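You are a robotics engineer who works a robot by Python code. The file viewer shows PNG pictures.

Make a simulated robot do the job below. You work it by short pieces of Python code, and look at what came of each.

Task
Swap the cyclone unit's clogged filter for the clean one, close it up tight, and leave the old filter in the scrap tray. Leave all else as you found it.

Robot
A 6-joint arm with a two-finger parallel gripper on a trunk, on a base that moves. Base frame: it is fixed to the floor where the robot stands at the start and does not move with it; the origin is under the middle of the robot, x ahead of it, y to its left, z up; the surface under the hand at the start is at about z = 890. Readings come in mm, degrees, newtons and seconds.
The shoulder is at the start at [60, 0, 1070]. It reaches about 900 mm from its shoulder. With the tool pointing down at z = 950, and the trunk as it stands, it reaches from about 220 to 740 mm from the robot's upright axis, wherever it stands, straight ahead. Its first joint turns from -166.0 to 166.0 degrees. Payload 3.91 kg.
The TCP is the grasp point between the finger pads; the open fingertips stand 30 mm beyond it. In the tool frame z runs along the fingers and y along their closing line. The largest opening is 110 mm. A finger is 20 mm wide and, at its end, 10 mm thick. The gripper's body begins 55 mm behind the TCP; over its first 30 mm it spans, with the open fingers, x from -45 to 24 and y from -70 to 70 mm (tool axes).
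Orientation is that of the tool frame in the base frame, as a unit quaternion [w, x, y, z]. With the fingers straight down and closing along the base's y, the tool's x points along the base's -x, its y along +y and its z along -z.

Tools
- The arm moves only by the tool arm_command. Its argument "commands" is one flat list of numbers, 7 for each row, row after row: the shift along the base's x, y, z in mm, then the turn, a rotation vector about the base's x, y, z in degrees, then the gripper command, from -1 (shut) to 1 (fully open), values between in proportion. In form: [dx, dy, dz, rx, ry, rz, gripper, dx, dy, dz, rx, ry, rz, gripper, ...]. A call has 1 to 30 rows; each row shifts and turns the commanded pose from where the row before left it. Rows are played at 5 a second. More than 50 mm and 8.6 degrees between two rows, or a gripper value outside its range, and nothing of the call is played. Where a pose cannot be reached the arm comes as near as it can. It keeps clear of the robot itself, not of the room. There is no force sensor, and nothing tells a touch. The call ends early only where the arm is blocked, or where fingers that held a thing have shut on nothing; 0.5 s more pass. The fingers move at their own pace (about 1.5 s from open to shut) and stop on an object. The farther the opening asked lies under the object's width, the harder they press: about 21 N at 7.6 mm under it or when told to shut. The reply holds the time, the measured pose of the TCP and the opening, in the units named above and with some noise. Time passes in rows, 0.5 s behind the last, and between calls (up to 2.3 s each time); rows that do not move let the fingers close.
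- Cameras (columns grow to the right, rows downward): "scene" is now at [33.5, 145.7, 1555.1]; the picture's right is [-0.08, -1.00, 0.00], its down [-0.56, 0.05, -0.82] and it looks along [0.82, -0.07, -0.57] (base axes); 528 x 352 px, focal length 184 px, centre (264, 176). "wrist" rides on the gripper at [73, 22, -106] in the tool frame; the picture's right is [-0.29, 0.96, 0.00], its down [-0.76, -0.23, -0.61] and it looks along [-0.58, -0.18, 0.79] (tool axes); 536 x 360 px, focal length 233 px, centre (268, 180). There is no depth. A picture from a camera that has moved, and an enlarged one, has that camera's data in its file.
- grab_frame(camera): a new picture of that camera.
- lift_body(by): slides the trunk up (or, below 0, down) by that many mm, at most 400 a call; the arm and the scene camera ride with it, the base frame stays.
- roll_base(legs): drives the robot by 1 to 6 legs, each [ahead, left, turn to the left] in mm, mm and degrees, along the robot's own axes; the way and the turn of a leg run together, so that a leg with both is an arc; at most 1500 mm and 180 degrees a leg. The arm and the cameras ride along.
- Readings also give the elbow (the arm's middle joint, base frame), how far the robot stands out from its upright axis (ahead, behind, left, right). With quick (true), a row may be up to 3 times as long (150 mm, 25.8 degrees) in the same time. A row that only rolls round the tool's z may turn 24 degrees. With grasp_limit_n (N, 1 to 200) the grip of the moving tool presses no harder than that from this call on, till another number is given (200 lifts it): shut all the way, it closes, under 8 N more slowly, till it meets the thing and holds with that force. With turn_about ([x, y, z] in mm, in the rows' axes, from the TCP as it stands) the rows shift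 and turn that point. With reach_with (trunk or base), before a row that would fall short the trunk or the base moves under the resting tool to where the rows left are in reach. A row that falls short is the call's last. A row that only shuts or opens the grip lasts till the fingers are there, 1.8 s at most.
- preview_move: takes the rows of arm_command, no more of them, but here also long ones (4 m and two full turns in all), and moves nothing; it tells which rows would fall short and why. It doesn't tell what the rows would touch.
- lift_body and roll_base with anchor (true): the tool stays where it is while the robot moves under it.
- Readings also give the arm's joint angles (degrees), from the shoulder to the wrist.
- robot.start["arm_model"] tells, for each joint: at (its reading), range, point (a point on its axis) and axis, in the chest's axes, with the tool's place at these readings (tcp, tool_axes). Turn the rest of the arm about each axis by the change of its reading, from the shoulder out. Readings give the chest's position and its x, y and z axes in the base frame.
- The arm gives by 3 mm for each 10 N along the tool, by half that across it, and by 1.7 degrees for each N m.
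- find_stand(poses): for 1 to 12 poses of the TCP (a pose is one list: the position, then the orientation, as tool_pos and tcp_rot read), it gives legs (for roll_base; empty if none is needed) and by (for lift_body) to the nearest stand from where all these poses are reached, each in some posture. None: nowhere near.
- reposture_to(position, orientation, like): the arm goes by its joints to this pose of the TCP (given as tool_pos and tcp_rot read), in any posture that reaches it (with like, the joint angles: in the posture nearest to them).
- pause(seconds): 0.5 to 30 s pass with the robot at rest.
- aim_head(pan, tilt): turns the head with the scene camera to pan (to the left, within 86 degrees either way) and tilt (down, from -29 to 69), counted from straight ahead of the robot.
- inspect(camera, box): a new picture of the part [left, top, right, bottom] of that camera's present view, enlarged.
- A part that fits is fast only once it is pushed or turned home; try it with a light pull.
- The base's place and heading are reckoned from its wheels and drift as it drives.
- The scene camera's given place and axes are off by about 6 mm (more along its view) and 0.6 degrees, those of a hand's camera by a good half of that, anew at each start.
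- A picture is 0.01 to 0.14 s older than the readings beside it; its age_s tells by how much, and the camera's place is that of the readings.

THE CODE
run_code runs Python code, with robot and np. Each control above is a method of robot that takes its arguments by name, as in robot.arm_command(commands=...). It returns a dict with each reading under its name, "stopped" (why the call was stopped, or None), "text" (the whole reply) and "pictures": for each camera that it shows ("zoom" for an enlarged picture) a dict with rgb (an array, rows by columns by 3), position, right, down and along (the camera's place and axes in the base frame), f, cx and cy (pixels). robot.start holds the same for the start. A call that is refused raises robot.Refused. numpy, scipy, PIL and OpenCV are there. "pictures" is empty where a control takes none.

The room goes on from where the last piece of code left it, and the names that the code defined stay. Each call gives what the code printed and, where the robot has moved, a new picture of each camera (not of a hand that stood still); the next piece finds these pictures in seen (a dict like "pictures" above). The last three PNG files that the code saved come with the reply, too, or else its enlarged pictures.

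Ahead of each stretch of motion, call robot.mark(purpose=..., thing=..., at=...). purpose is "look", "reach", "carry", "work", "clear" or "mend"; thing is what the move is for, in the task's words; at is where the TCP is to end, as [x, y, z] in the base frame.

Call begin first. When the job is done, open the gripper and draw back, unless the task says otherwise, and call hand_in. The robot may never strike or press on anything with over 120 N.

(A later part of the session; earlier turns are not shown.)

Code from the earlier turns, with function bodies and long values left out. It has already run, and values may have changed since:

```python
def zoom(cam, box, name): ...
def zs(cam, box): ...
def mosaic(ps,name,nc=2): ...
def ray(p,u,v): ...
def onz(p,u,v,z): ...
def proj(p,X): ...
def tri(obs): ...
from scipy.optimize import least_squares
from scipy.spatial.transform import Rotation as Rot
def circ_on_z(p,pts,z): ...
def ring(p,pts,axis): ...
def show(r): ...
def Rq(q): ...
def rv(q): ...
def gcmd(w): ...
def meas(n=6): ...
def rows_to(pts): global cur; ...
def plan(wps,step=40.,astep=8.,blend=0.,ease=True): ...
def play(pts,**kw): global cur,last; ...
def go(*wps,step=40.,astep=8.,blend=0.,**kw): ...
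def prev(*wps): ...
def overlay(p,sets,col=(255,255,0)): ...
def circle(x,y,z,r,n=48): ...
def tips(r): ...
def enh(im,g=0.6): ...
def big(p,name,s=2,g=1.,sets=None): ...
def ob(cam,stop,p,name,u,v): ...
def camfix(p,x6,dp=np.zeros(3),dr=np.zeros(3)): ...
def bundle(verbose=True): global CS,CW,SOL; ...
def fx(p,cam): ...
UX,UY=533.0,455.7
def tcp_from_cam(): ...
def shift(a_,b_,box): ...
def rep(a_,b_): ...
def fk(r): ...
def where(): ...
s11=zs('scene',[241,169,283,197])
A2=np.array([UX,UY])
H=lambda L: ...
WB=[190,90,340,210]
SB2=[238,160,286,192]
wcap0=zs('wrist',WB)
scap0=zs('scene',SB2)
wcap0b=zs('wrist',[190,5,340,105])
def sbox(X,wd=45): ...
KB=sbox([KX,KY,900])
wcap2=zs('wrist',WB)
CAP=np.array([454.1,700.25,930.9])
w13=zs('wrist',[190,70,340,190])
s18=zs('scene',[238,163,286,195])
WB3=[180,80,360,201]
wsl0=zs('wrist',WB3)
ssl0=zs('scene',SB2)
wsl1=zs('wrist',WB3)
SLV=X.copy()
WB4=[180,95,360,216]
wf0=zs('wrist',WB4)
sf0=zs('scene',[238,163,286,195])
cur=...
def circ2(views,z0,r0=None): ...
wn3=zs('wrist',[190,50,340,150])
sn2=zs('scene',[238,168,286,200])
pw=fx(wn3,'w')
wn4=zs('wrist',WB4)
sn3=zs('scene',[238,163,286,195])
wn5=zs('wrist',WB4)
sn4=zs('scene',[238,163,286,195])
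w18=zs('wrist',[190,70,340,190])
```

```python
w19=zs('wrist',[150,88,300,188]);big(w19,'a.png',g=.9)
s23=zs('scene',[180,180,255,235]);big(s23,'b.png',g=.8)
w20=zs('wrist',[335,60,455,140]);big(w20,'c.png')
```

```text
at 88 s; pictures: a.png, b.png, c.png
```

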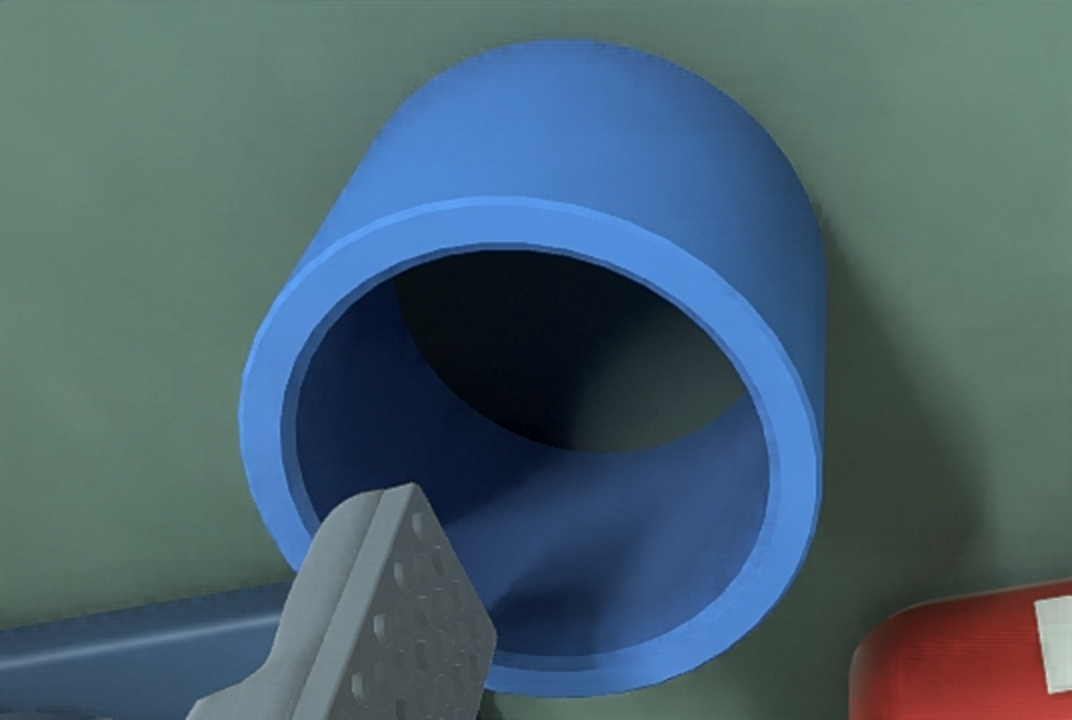

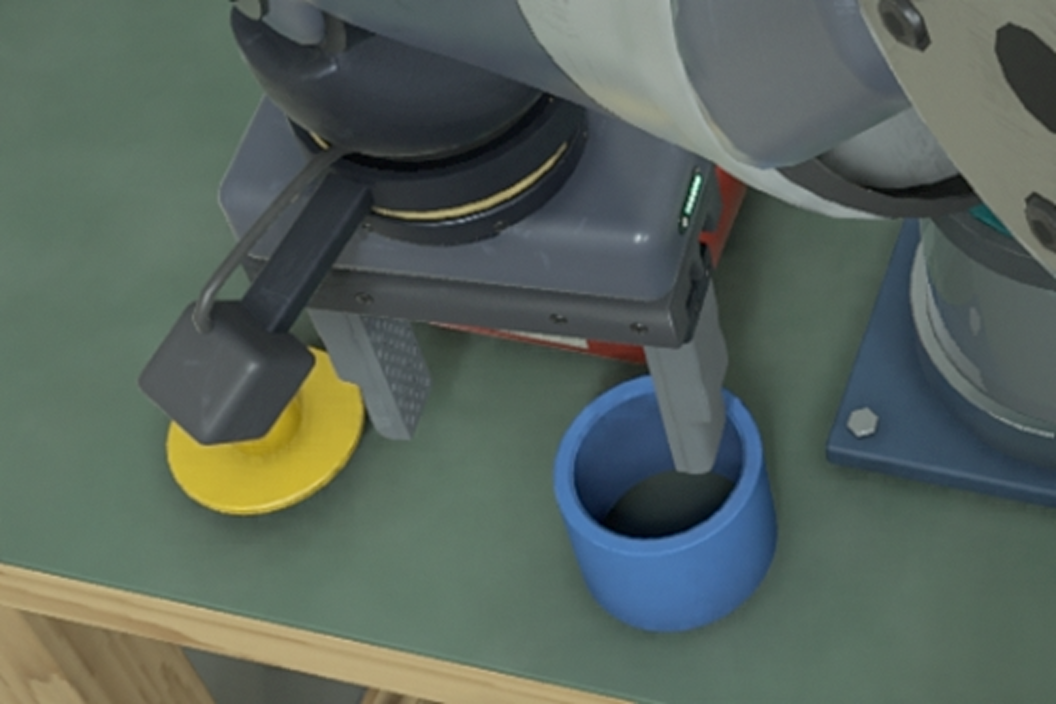

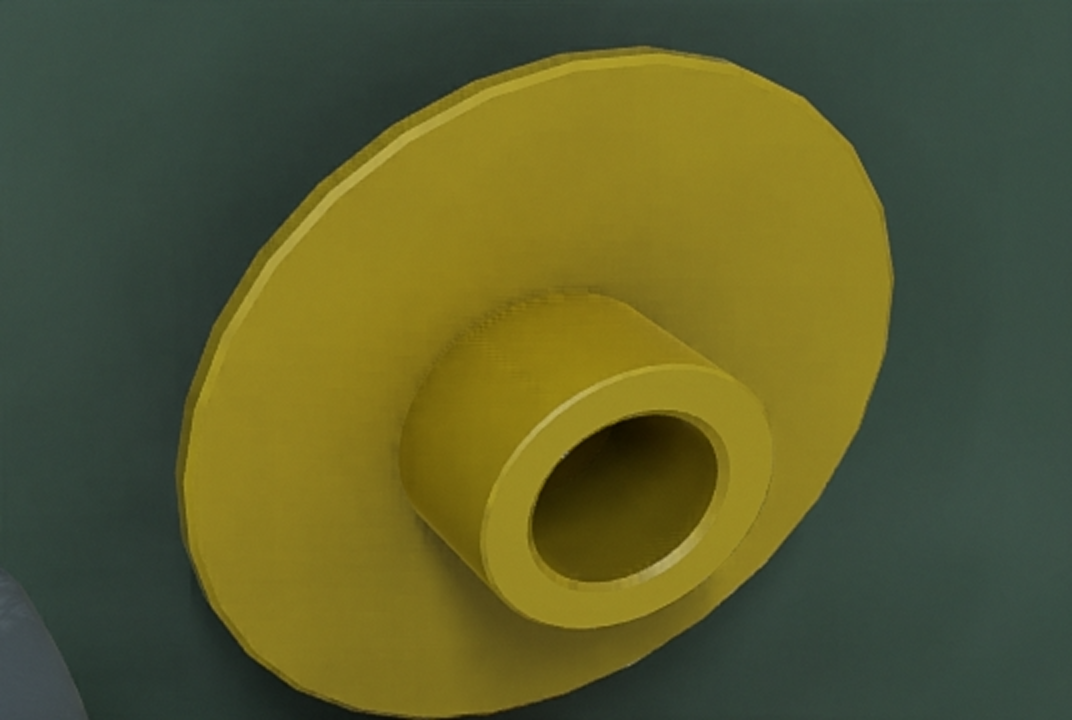

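```python
T,_=tcp_from_cam();p=fx(w19,'w')
cS=circ_on_z(p,H([(281,420),(305,335),(380,268),(490,243),(600,256),(700,311),(765,395),(784,480),(760,575),(690,640),(570,672)]),926);print(cS,T)
print(circ_on_z(fx(s23,'s'),H([(574,480),(595,425),(640,397),(745,450),(725,505),(645,541),(592,522)]),926))
print('cap',onz(fx(w20,'w'),629/2,500/2,914.5))
for yaw in (0,-15,-25):
    P=Rot.from_euler('z',yaw,degrees=True).apply([[45,y,0] for y in np.linspace(-70,70,30)])[:,:2]+cS[0]
    print(yaw,np.linalg.norm(P-A2,axis=1).min()-53.5)
```

```text
(array([443.98, 568.08]), np.float64(25.977226558765885), np.float64(0.3069691304285769)) [445.72 599.6  965.32]
(array([441.71, 567.42]), np.float64(24.167581553116023), np.float64(0.37452105679147607))
cap [455.73 700.24 914.5 ]
0 7.60485882741699
-15 18.26683779831822
-25 29.676268945987786
at 88 s; pictures: none, as the robot has not moved
```

```python
cur[:3]=[446,599.5,965];LX,LY=443.3,567.8
robot.mark(purpose="reach", thing="blue sleeve round the filter", at=[LX,LY,928])
r=go([LX,LY,965,-20,78],step=14,astep=8);where()
w21=zs('wrist',[190,70,340,190]);mosaic([w21,w13],'m1.png')
```

```text
cmd [443.3 567.8 965.  -20.   78. ] | at [444.3, 565.9, 964.1] [  0.12   0.35 -19.81] w 76.2 t 88.9 stopped None
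est [[444.3, 565.9, 964.1], [445.3, 566.7, 965.0], [444.3, 566.8, 966.2]] [444.63 566.47 965.09]
at 89 s; pictures: scene, wrist, m1.png
```

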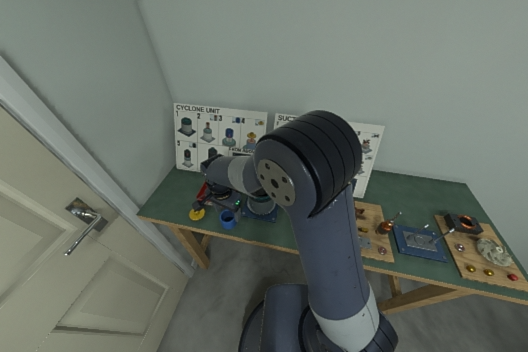

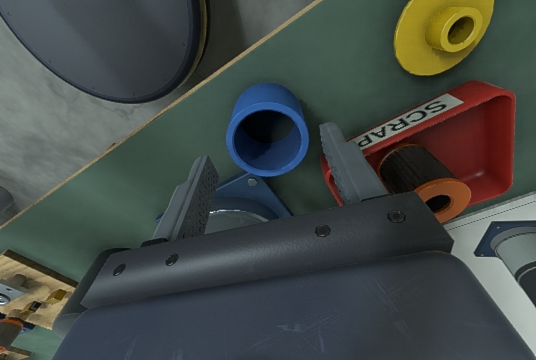

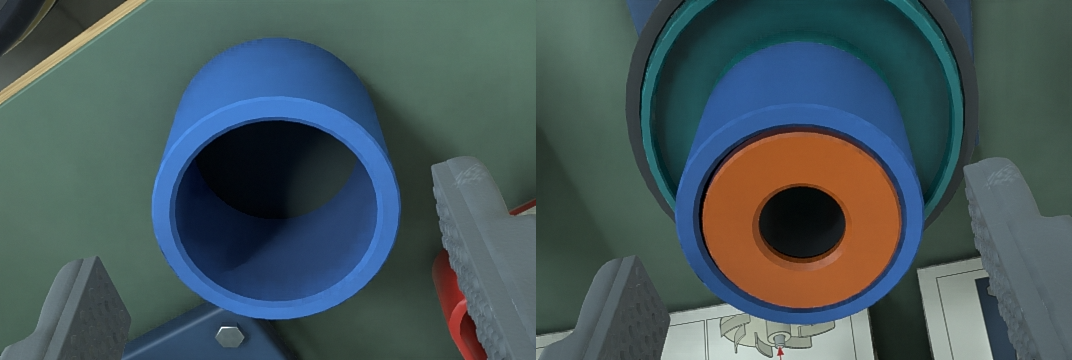

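```python
T,_=tcp_from_cam();p=fx(w21,'w')
cS=circ_on_z(p,[(170,208),(200,146),(277,117),(352,146),(384,210),(352,280),(277,308),(200,277)],926);print(cS,T)
cur[:3]=T*.7+.3*cur[:3];LX,LY=cS[0]
r=go([LX,LY,952,-20,74],[LX,LY,928,-20,69],step=18,blend=5);where()
w22=zs('wrist',WB3);mosaic([w22,wsl1],'m1.png')
```

```text
(array([444.4 , 569.11]), np.float64(25.398445528092143), np.float64(0.27321714756092064)) [445.25 566.68 965.03]
cmd [444.4  569.11 928.   -20.    69.  ] | at [443.4, 570.1, 929.7] [ -0.23   0.35 -19.81] w 69.0 t 90.1 stopped None
est [[443.4, 570.1, 929.7], [444.7, 569.9, 929.0], [443.8, 569.7, 929.7]] [443.96 569.9  929.47]
at 90 s; pictures: scene, wrist, m1.png
```

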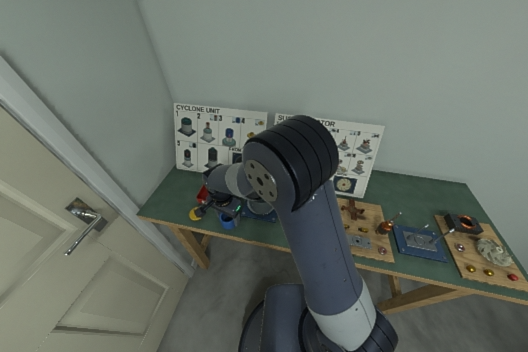

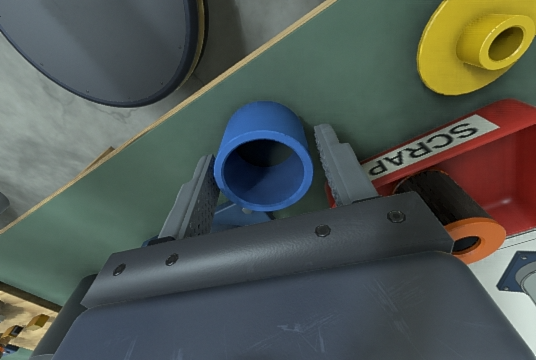

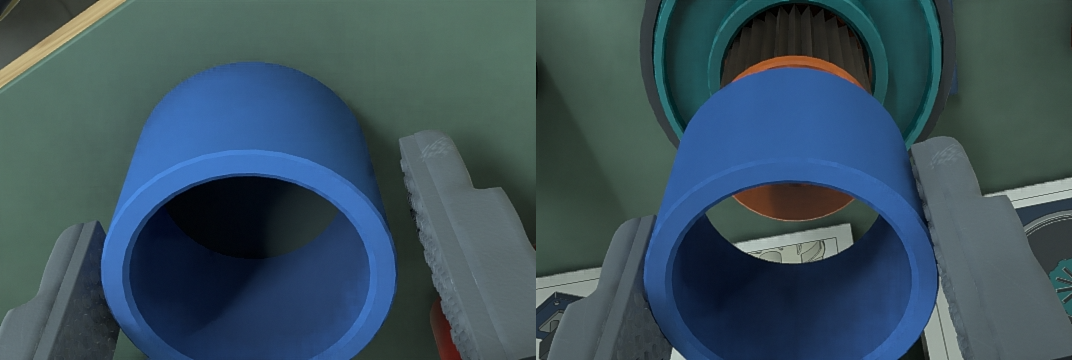

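```python
r=play([[LX-1,LY-.5,927.2,-20,0]]);cur[:3]=where();SL0=cur[:3].copy()
wsl4=zs('wrist',WB3)
robot.mark(purpose="carry", thing="blue sleeve round the filter", at=[UX,UY,1055])
if 56<r['grip_width']<61:
    r=go([*cur[:2],1135,-10,0],[UX,UY-.5,1132,0,0],[UX,UY-.5,1109,0,0],blend=[60,14],step=36);where()
wsl5=zs('wrist',WB3);ssl5=zs('scene',[238,158,286,190])
mosaic([wsl1,wsl4],'m1.png');big(wsl5,'a.png',g=.8);big(ssl5,'b.png',g=.7)
```

```text
cmd [443.4  568.61 927.2  -20.     0.  ] | at [442.6, 570.6, 928.0] [ -0.12  -0.12 -19.7 ] w 58.3 t 91.0 stopped None
est [[442.6, 570.6, 928.0], [441.9, 569.0, 928.9], [442.5, 569.8, 929.3]] [442.33 569.83 928.72]
cmd [ 533.   455.2 1109.     0.     0. ] | at [533.3, 452.8, 1106.4] [0.   0.11 0.11] w 58.3 t 93.7 stopped None
est [[533.3, 452.8, 1106.4], [534.4, 453.6, 1104.9], [533.8, 452.9, 1106.8]] [ 533.81  453.08 1106.04]
at 94 s; pictures: scene, wrist, m1.png, a.png, b.png
```

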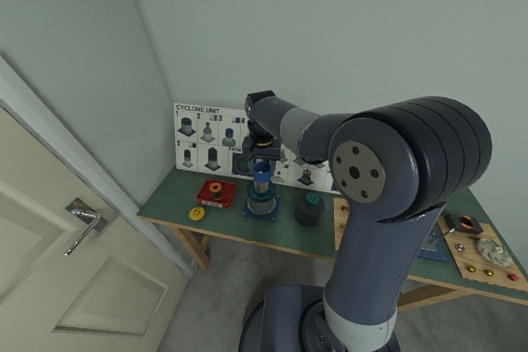

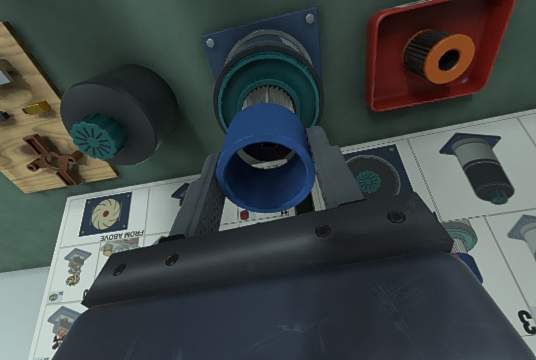

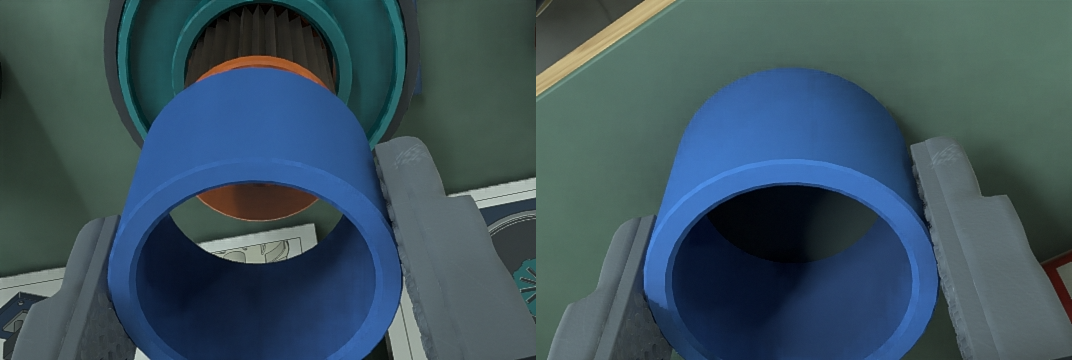

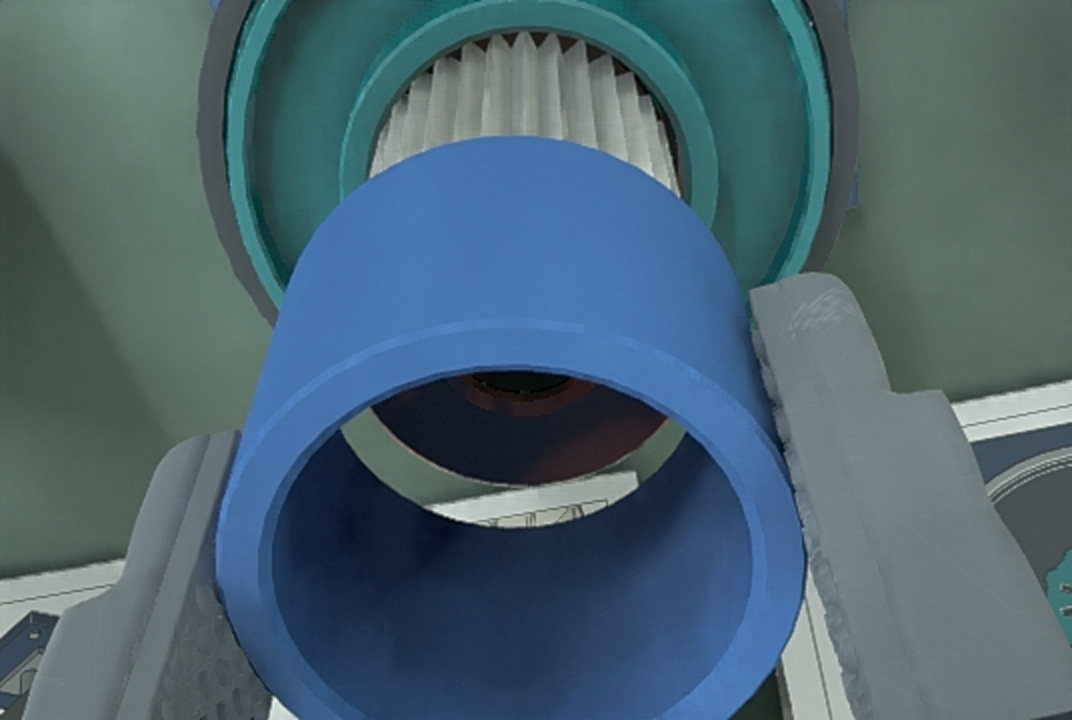

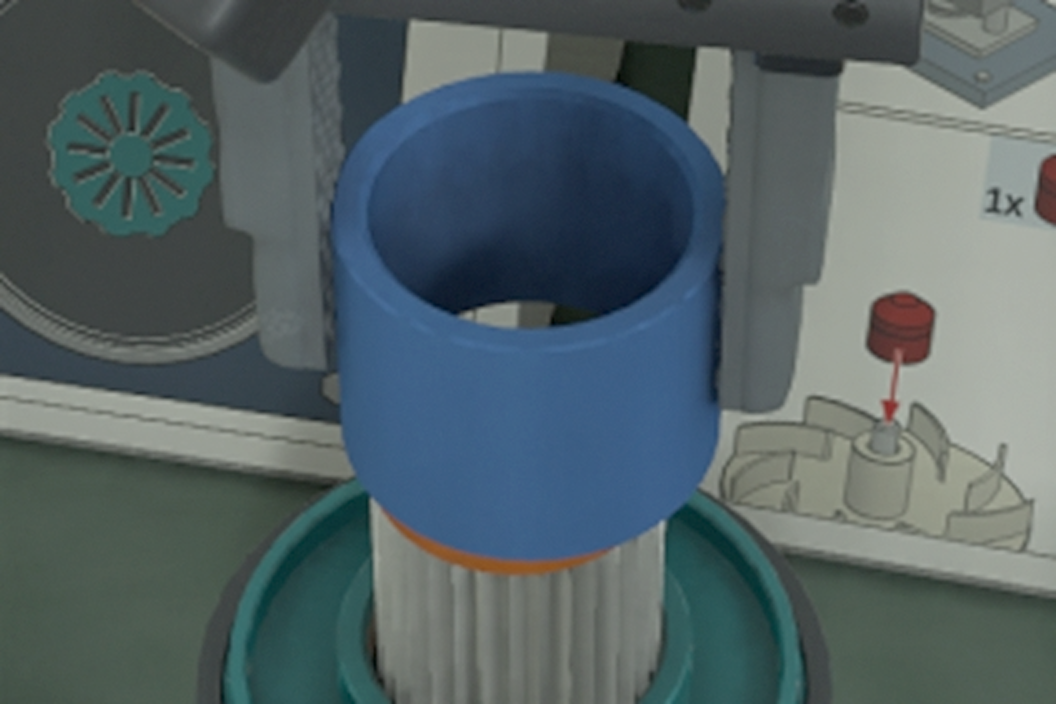

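```python
def cfix(p,pts,z,r):
    P=np.array([onz(p,u,v,z)[:2] for u,v in pts])
    s=least_squares(lambda x:np.linalg.norm(P-x,axis=1)-r,circ_on_z(p,pts,z)[0]);return s.x,round(float(np.abs(s.fun).max()),2)
pw=fx(wsl5,'w');ps=fx(ssl5,'s');T,_=tcp_from_cam()
f_=H([(371,408),(410,452),(465,478),(525,486),(580,481),(630,456),(668,417)])
s_=H([(341,428),(375,476),(425,508),(500,527),(570,520),(635,490),(685,432)])
print('filter',circ_on_z(pw,f_,1053.3),cfix(pw,f_,1053.3,23.5))
print('sleeve in bottom',circ_on_z(pw,s_,1056.7),cfix(pw,s_,1056.7,24.8))
print('sleeve out bottom',circ_on_z(pw,H([(310,243),(360,187),(430,149),(515,135),(600,150),(680,198),(725,255)]),1056.7))
print('sleeve top',circ_on_z(pw,H([(258,570),(285,470),(370,397),(515,363),(650,400),(735,470),(767,570),(740,665),(285,665)]),1103))
print('seat',circ_on_z(pw,H([(341,170),(360,100),(410,42),(475,7),(590,12),(660,60),(700,115),(718,180)]),1005.5))
print('scene sleeve top',circ_on_z(ps,H([(361,205),(410,122),(530,88),(650,122),(701,205),(655,295),(530,331),(410,295)]),1103.7))
print('scene filter',onz(fx(sn4,'s'),259.3,166.3,1054))
```

```text
filter (array([534.12, 455.06]), np.float64(22.48763259340949), np.float64(0.30345957533917556)) (array([532.94, 455.45]), 0.53)
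sleeve in bottom (array([536.27, 453.13]), np.float64(24.245248759158397), np.float64(0.19366677407886002)) (array([535.6 , 453.35]), 0.39)
sleeve out bottom (array([535.52, 453.49]), np.float64(29.51881805727302), np.float64(0.029970106000344998))
sleeve top (array([536.26, 453.17]), np.float64(25.754085477746827), np.float64(0.272260418689946))
seat (array([534.55, 455.64]), np.float64(29.22784114713222), np.float64(0.4912218438826166))
scene sleeve top (array([535.72, 453.06]), np.float64(25.218151170729648), np.float64(0.2048079971005734))
scene filter [ 532.82  454.59 1054.  ]
at 94 s; pictures: none, as the robot has not moved
```

```python
cur[:3]=[533.8,453.1,1106.0]
x_,y_=531.6,455.0
r=play([[x_,y_,z,0,0] for z in (1106,1104.5,1101.5,1098)]);X=where()
wsl6=zs('wrist',WB3);ssl6=zs('scene',[238,158,286,190])
mosaic([wsl6,ssl6],'m1.png')
```

```text
cmd [ 531.6  455.  1098.     0.     0. ] | at [532.6, 456.5, 1099.5] [0.   0.11 0.  ] w 58.3 t 94.8 stopped None
est [[532.6, 456.5, 1099.5], [530.4, 454.8, 1098.9], [532.1, 455.5, 1100.6]] [ 531.7   455.61 1099.64]
at 95 s; pictures: scene, wrist, m1.png
```

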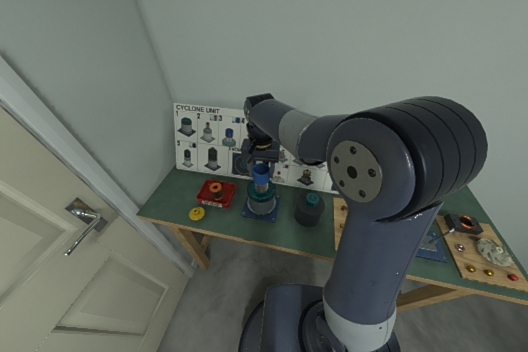

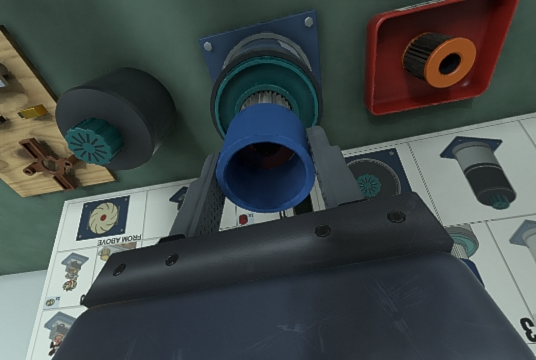

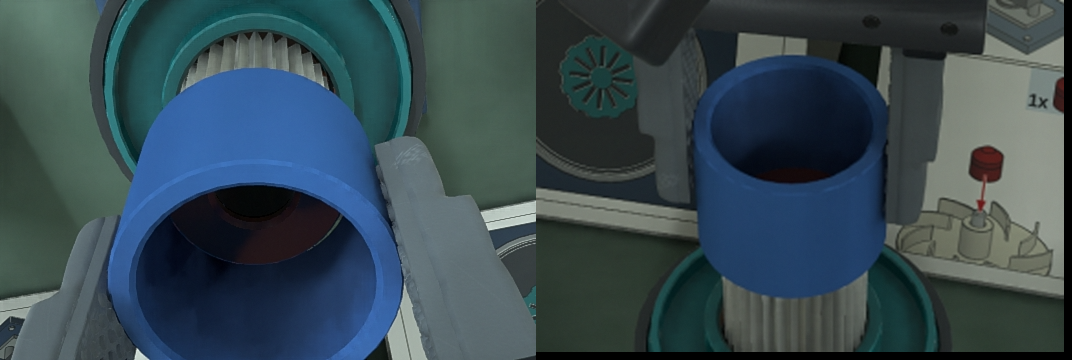

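```python
x_=531.9
r=play([[x_,y_,z,0,0] for z in (1093,1087)]);X=where()
if X[2]<1090.5:
    r=play([[x_,y_,z,0,0] for z in (1080,1072,1064,1058,1054.5,1052)]);X=where()
wsl7=zs('wrist',WB3);ssl7=zs('scene',SB2)
mosaic([wsl0,wsl7,ssl0,ssl7],'m1.png')
```

```text
cmd [ 531.9  455.  1087.     0.     0. ] | at [533.0, 455.9, 1089.7] [0.   0.11 0.  ] w 58.3 t 95.7 stopped None
est [[533.0, 455.9, 1089.7], [533.4, 456.0, 1089.1], [532.5, 455.7, 1089.7]] [ 532.97  455.84 1089.52]
cmd [ 531.9  455.  1052.     0.     0. ] | at [531.0, 455.5, 1054.9] [0. 0. 0.] w 58.3 t 97.3 stopped None
est [[531.0, 455.5, 1054.9], [532.0, 455.3, 1054.8], [531.9, 455.3, 1055.7]] [ 531.62  455.38 1055.12]
at 97 s; pictures: scene, wrist, m1.png
```

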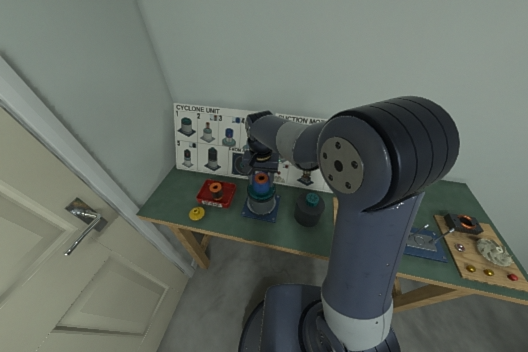

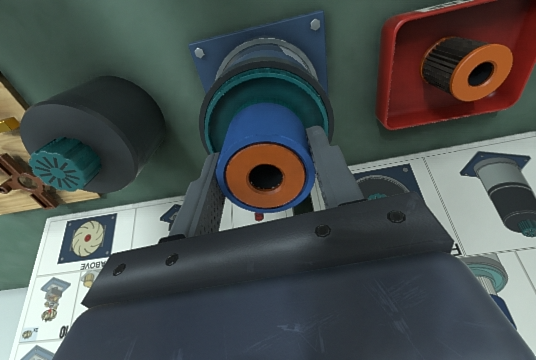

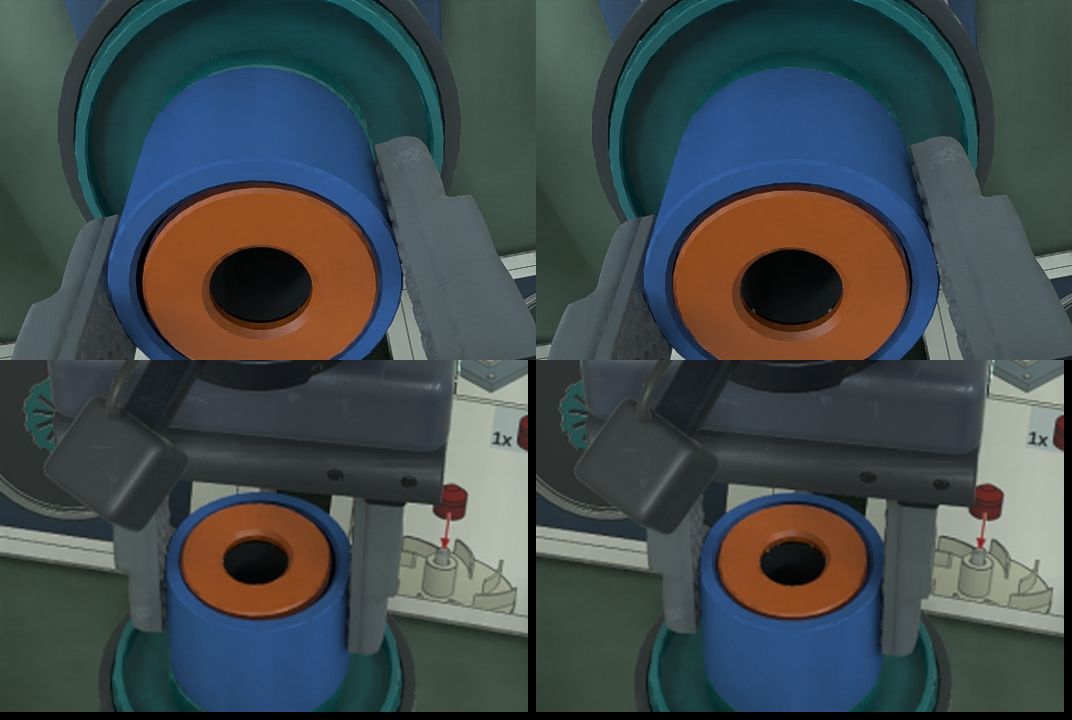

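```python
robot.mark(purpose="clear", thing="blue sleeve round the filter", at=[x_,y_,1055])
r=play([[x_,y_,1054.3,0,0],[x_,y_,1054.3,0,74]]);cur[:3]=where()
robot.mark(purpose="reach", thing="yellow cap on the filter", at=[float(v) for v in CAP])
r=go([*cur[:2],1094,0,74],[cur[0],cur[1]+2,1118,0,72],[CAP[0],CAP[1],1095,0,42],[CAP[0],CAP[1],960,0,38],blend=[0,24,70],step=40);where()
w23=zs('wrist',[190,70,340,190]);mosaic([w23,zs('scene',KB)],'m1.png')
```

```text
cmd [ 531.9  455.  1054.3    0.    74. ] | at [533.6, 456.2, 1056.5] [-0.11  0.11  0.23] w 74.1 t 98.3 stopped None
est [[533.6, 456.2, 1056.5], [532.6, 455.1, 1057.2], [532.2, 455.2, 1058.8]] [ 532.81  455.49 1057.5 ]
cmd [454.1  700.25 960.     0.    38.  ] | at [453.5, 700.5, 958.5] [-0.11  0.11  0.11] w 38.2 t 101.2 stopped None
est [[453.5, 700.5, 958.5], [453.9, 700.7, 959.4], [453.1, 699.7, 958.8]] [453.5  700.31 958.91]
at 101 s; pictures: scene, wrist, m1.png
```

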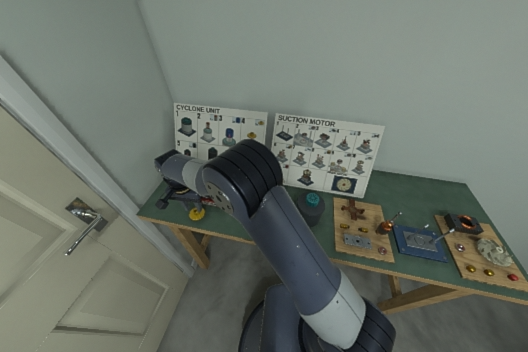

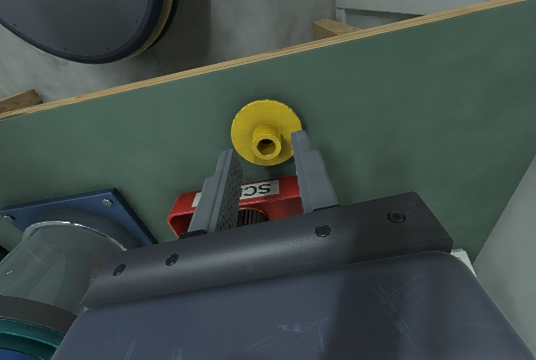

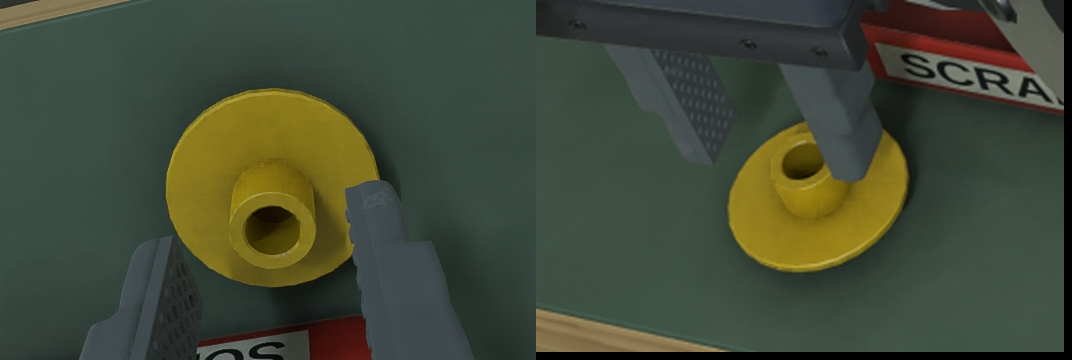

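```python
T,_=tcp_from_cam();X=onz(fx(w23,'w'),272.5,230,914.7);print(X,T)
cur[:3]=[453.7,700.5,959.2]
r=go([454.3,700.1,931.3,0,32],step=14);where()
wcap5=zs('wrist',WB);mosaic([wcap2,wcap5],'m1.png');print(shift(wcap2,wcap5,(238,180,305,268)))
```

```text
[457.35 699.96 914.7 ] [453.92 700.7  959.41]
cmd [454.3 700.1 931.3   0.   32. ] | at [452.5, 701.8, 928.7] [-0.11  0.11  0.11] w 32.3 t 102.0 stopped None
est [[452.5, 701.8, 928.7], [452.4, 700.2, 929.7], [453.0, 699.5, 929.5]] [452.64 700.53 929.29]
(np.float64(1.72), np.float64(9.34), 0.935)
at 102 s; pictures: scene, wrist, m1.png
```

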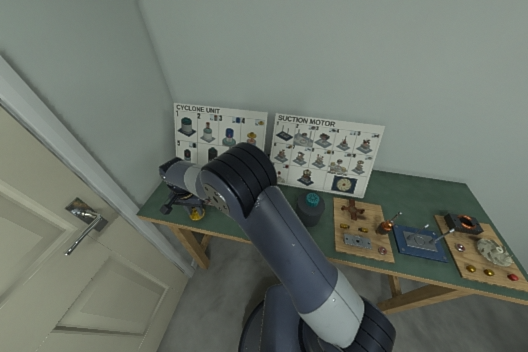

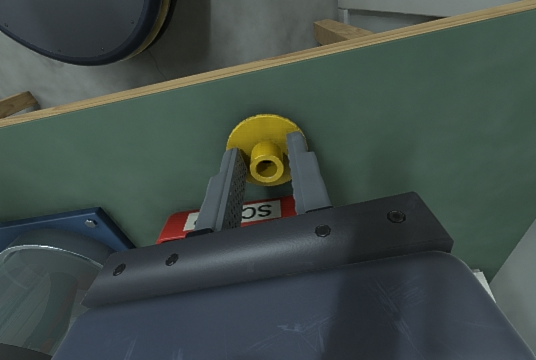

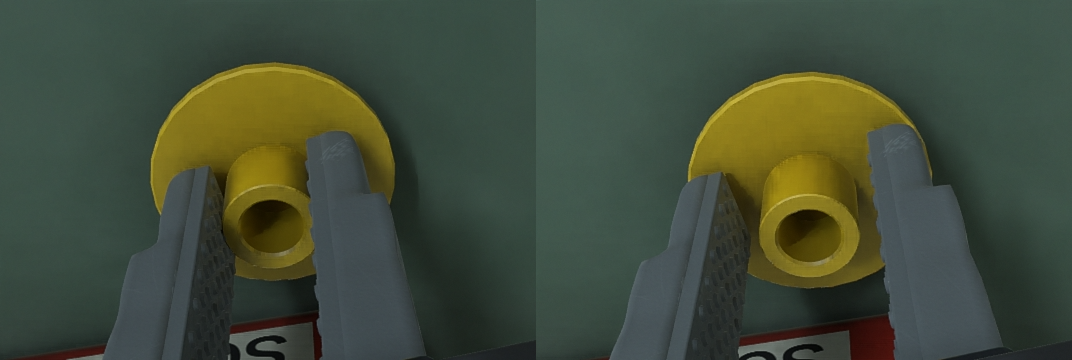

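```python
r=play([[455.7,700.0,932.3,0,0]]);cur[:3]=where();CP0=cur[:3].copy()
wcap6=zs('wrist',WB);print(shift(wcap2,wcap6,(238,180,305,268)))
robot.mark(purpose="carry", thing="yellow cap on the filter", at=[UX,UY,1092])
if 19<r['grip_width']<23:
    r=go([*cur[:2],1135,0,0],[532.3,UY,1138,0,0],[532.3,UY,1113,0,0],blend=[85,18],step=40);where()
wcap7=zs('wrist',[190,70,340,190]);scap7=zs('scene',SB2)
mosaic([wcap2,wcap6],'m1.png');big(wcap7,'a.png',g=.8);big(scap7,'b.png',g=.7)
```

```text
cmd [455.7 700.  932.3   0.    0. ] | at [453.9, 700.6, 932.0] [-0.23  0.11  0.11] w 20.9 t 102.6 stopped None
est [[453.9, 700.6, 932.0], [453.1, 699.8, 930.8], [454.5, 700.0, 931.5]] [453.82 700.14 931.44]
(np.float64(0.38), np.float64(0.74), 0.986)
cmd [ 532.3  455.7 1113.     0.     0. ] | at [531.0, 455.6, 1113.7] [-0.23  0.11  0.11] w 20.9 t 105.6 stopped None
est [[531.0, 455.6, 1113.7], [532.2, 454.5, 1113.1], [530.5, 455.5, 1113.8]] [ 531.24  455.19 1113.55]
at 106 s; pictures: scene, wrist, m1.png, a.png, b.png
```

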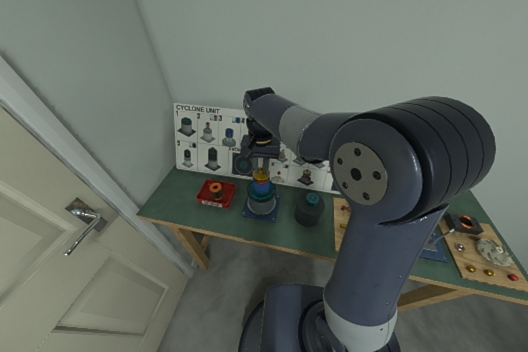

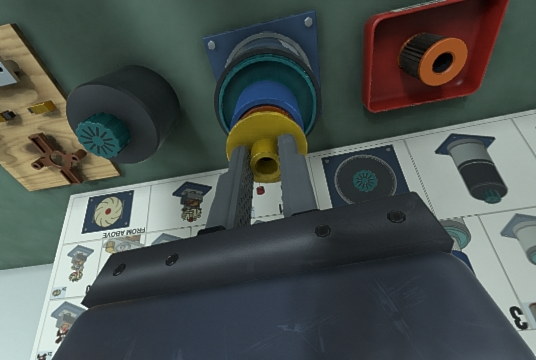

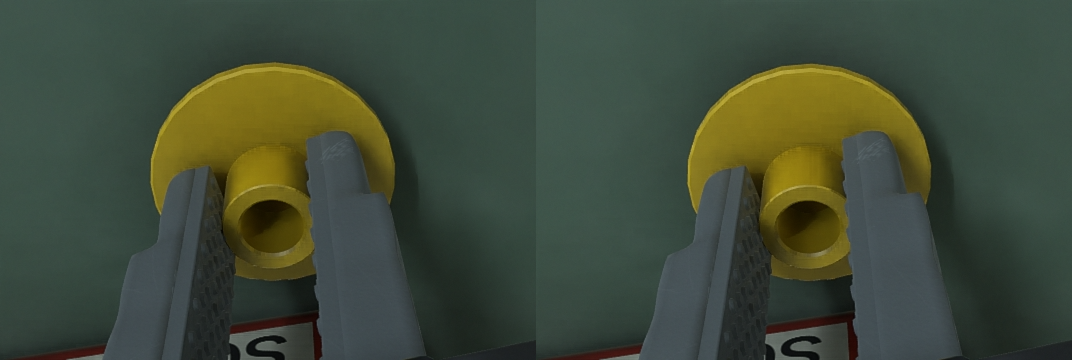

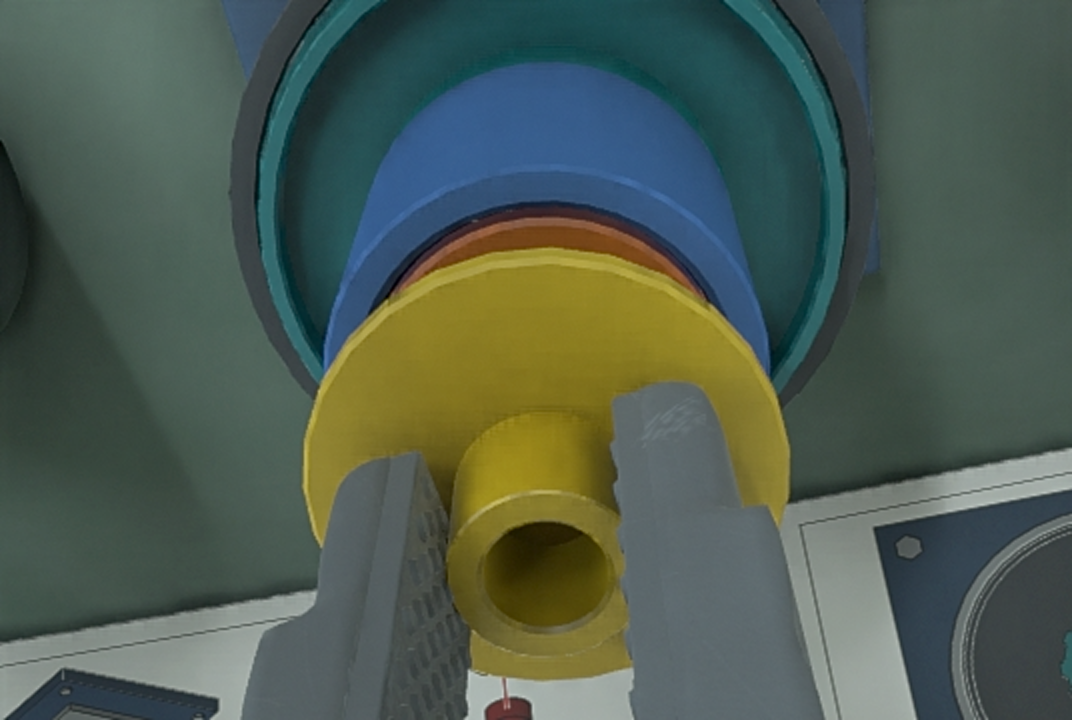

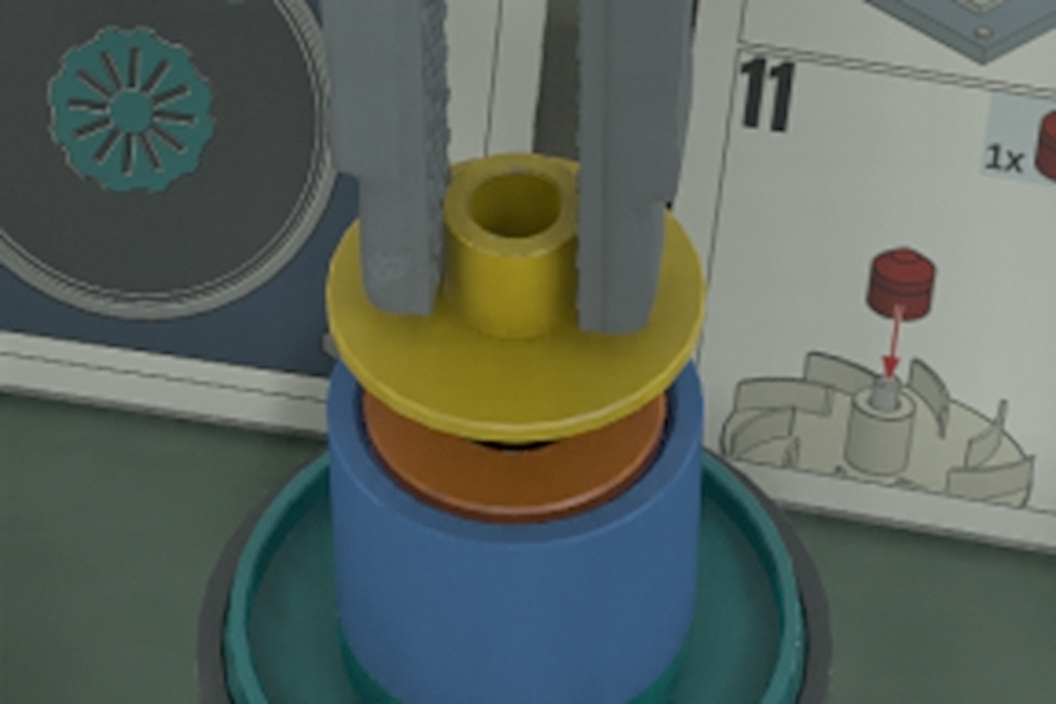

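```python
pw=fx(wcap7,'w');ps=fx(scap7,'s')
a1=onz(ps,513/2,205/2,1097.2);a2=onz(pw,547/2,573/2,1096.9)
b1=cfix(ps,H([(367,410),(390,462),(445,499),(515,510),(585,499),(640,462),(663,410)]),1053.8,22.9)[0];b2=cfix(pw,H([(410,283),(470,241),(545,223),(620,238),(685,281)]),1053.6,23.0)[0]
print(a1,b1,a2,b2)
dd=((b1-a1[:2])+(b2-a2[:2]))/2;print(dd)
cur[:3]=[531.3,455.2,1113.5]
if np.linalg.norm(dd)<2.5:
    x_,y_=cur[:2]+dd
    r=play([[x_,y_,z,0,0] for z in (1110,1106.5,1103,1099)]);X=where()
    if X[2]<1102:
        r=play([[x_,y_,z,0,0] for z in (1095,1091.5,1088.5)]);X=where()
wcap8=zs('wrist',WB);scap8=zs('scene',SB2)
mosaic([wcap0,wcap8,scap0,scap8],'m1.png');print(shift(scap0,scap8,(215,120,290,270)))
```

```text
[ 532.83  455.46 1097.2 ] [532.78 455.22] [ 533.77  454.65 1096.9 ] [534.04 454.45]
[ 0.11 -0.22]
cmd [ 531.41  454.98 1099.      0.      0.  ] | at [533.4, 457.7, 1099.3] [-0.23  0.11  0.11] w 20.9 t 106.7 stopped None
est [[533.4, 457.7, 1099.3], [533.7, 456.6, 1098.2], [532.8, 456.9, 1099.0]] [ 533.31  457.05 1098.84]
cmd [ 531.41  454.98 1088.5     0.      0.  ] | at [532.4, 455.8, 1092.4] [-0.11  0.11  0.11] w 20.9 t 107.7 stopped None
est [[532.4, 455.8, 1092.4], [533.5, 456.6, 1091.5], [533.4, 457.0, 1091.3]] [ 533.1   456.47 1091.75]
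(np.float64(0.92), np.float64(-3.63), 0.974)
at 108 s; pictures: scene, wrist, m1.png
```

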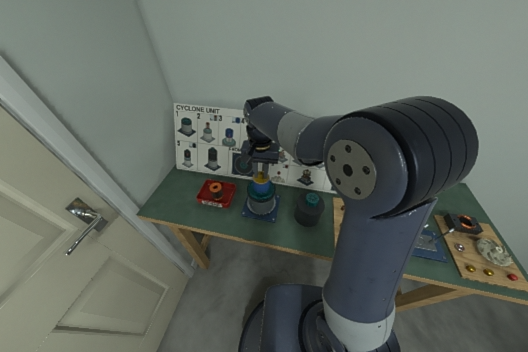

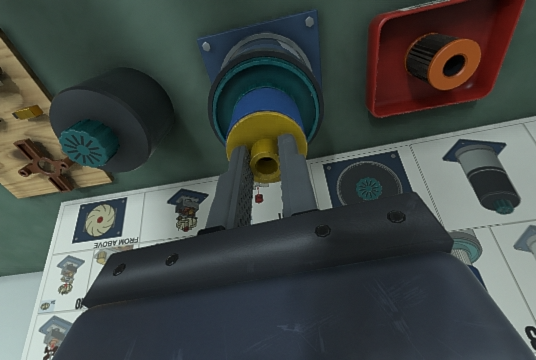

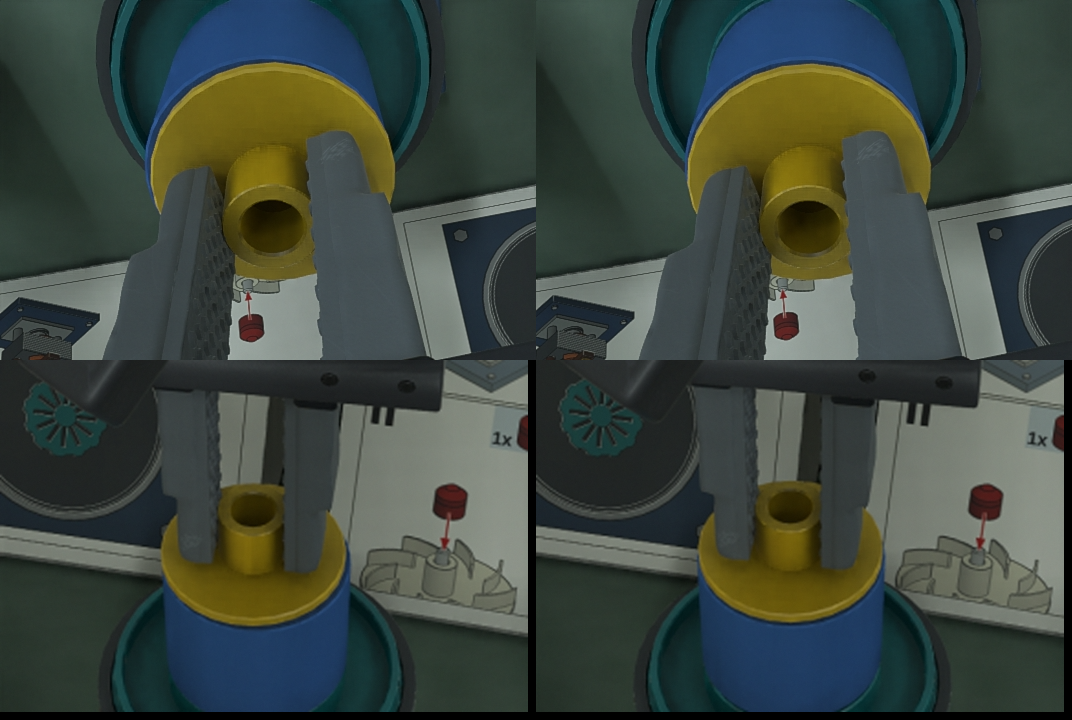

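```python
s24=zs('scene',[241,169,283,197]);big(s24,'a.png',g=.75)
w24=zs('wrist',[190,5,340,105]);w25=zs('wrist',[205,70,325,150]);big(w25,'b.png',g=.7)
print('cap',shift(s11,s24,(190,160,320,200)),'sleeve foot',shift(s11,s24,(170,270,340,315)),'bolt',shift(s11,s24,(445,20,505,150)))
print(shift(wcap0b,w24,(30,120,100,180)),shift(wcap0b,w24,(400,30,460,90)))
```

```text
cap (np.float64(-0.77), np.float64(-6.31), 0.934) sleeve foot (np.float64(0.74), np.float64(-0.64), 0.889) bolt (np.float64(0.3), np.float64(-0.06), 0.993)
(np.float64(-0.75), np.float64(-4.3), 0.974) (np.float64(-0.03), np.float64(-3.2), 0.987)
at 108 s; pictures: a.png, b.png
```

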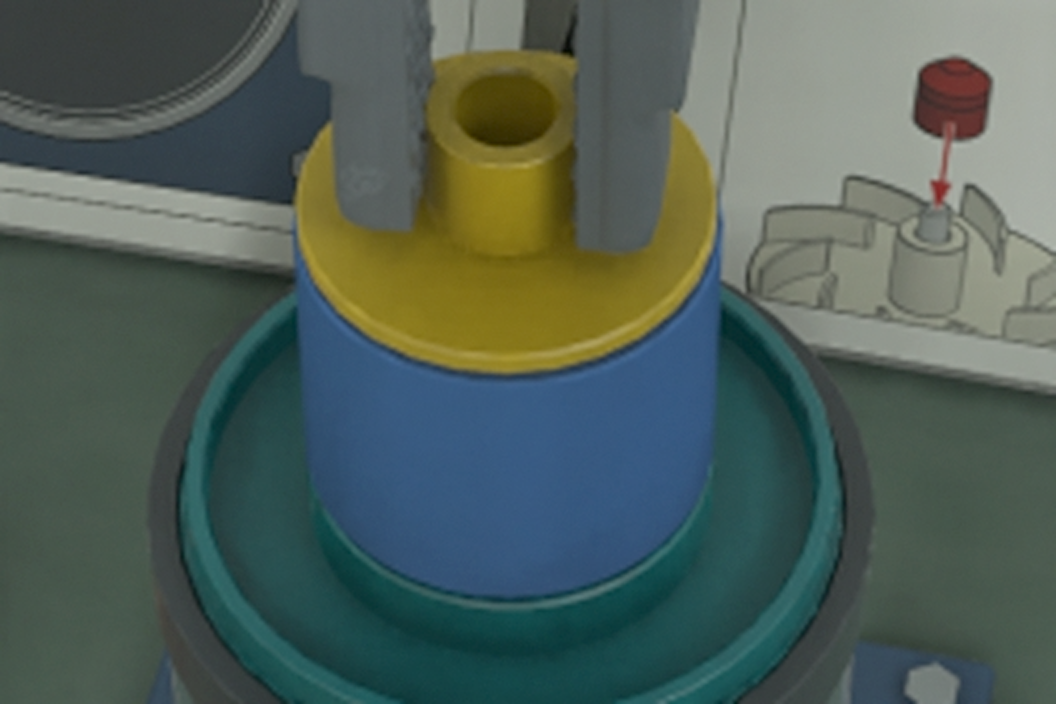

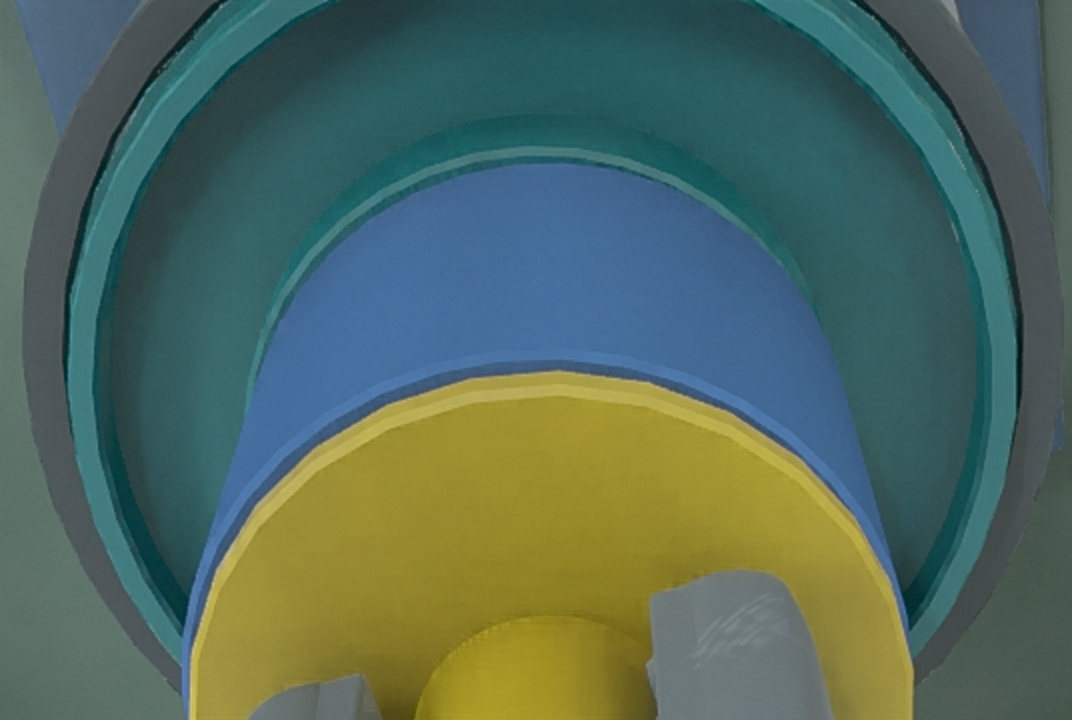

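```python
robot.mark(purpose="carry", thing="yellow cap on the filter", at=[531,456,1092])
r=play([[x_-1,y_,1091.3,0,0],[x_-2.3,y_-.2,1091.5,0,0]]);X=where()
s25=zs('scene',[241,169,283,197]);w26=zs('wrist',[205,70,325,150])
print('cap',shift(s11,s25,(190,160,320,200)))
mosaic([s11,s25,w25,w26],'m1.png')
```

```text
cmd [ 529.11  454.78 1091.5     0.      0.  ] | at [533.0, 456.4, 1092.2] [-0.23  0.11  0.11] w 20.9 t 108.4 stopped None
est [[533.0, 456.4, 1092.2], [530.5, 457.1, 1092.3], [531.2, 455.8, 1094.2]] [ 531.56  456.41 1092.89]
cap (np.float64(-1.46), np.float64(-2.64), 0.91)
at 108 s; pictures: scene, wrist, m1.png
```

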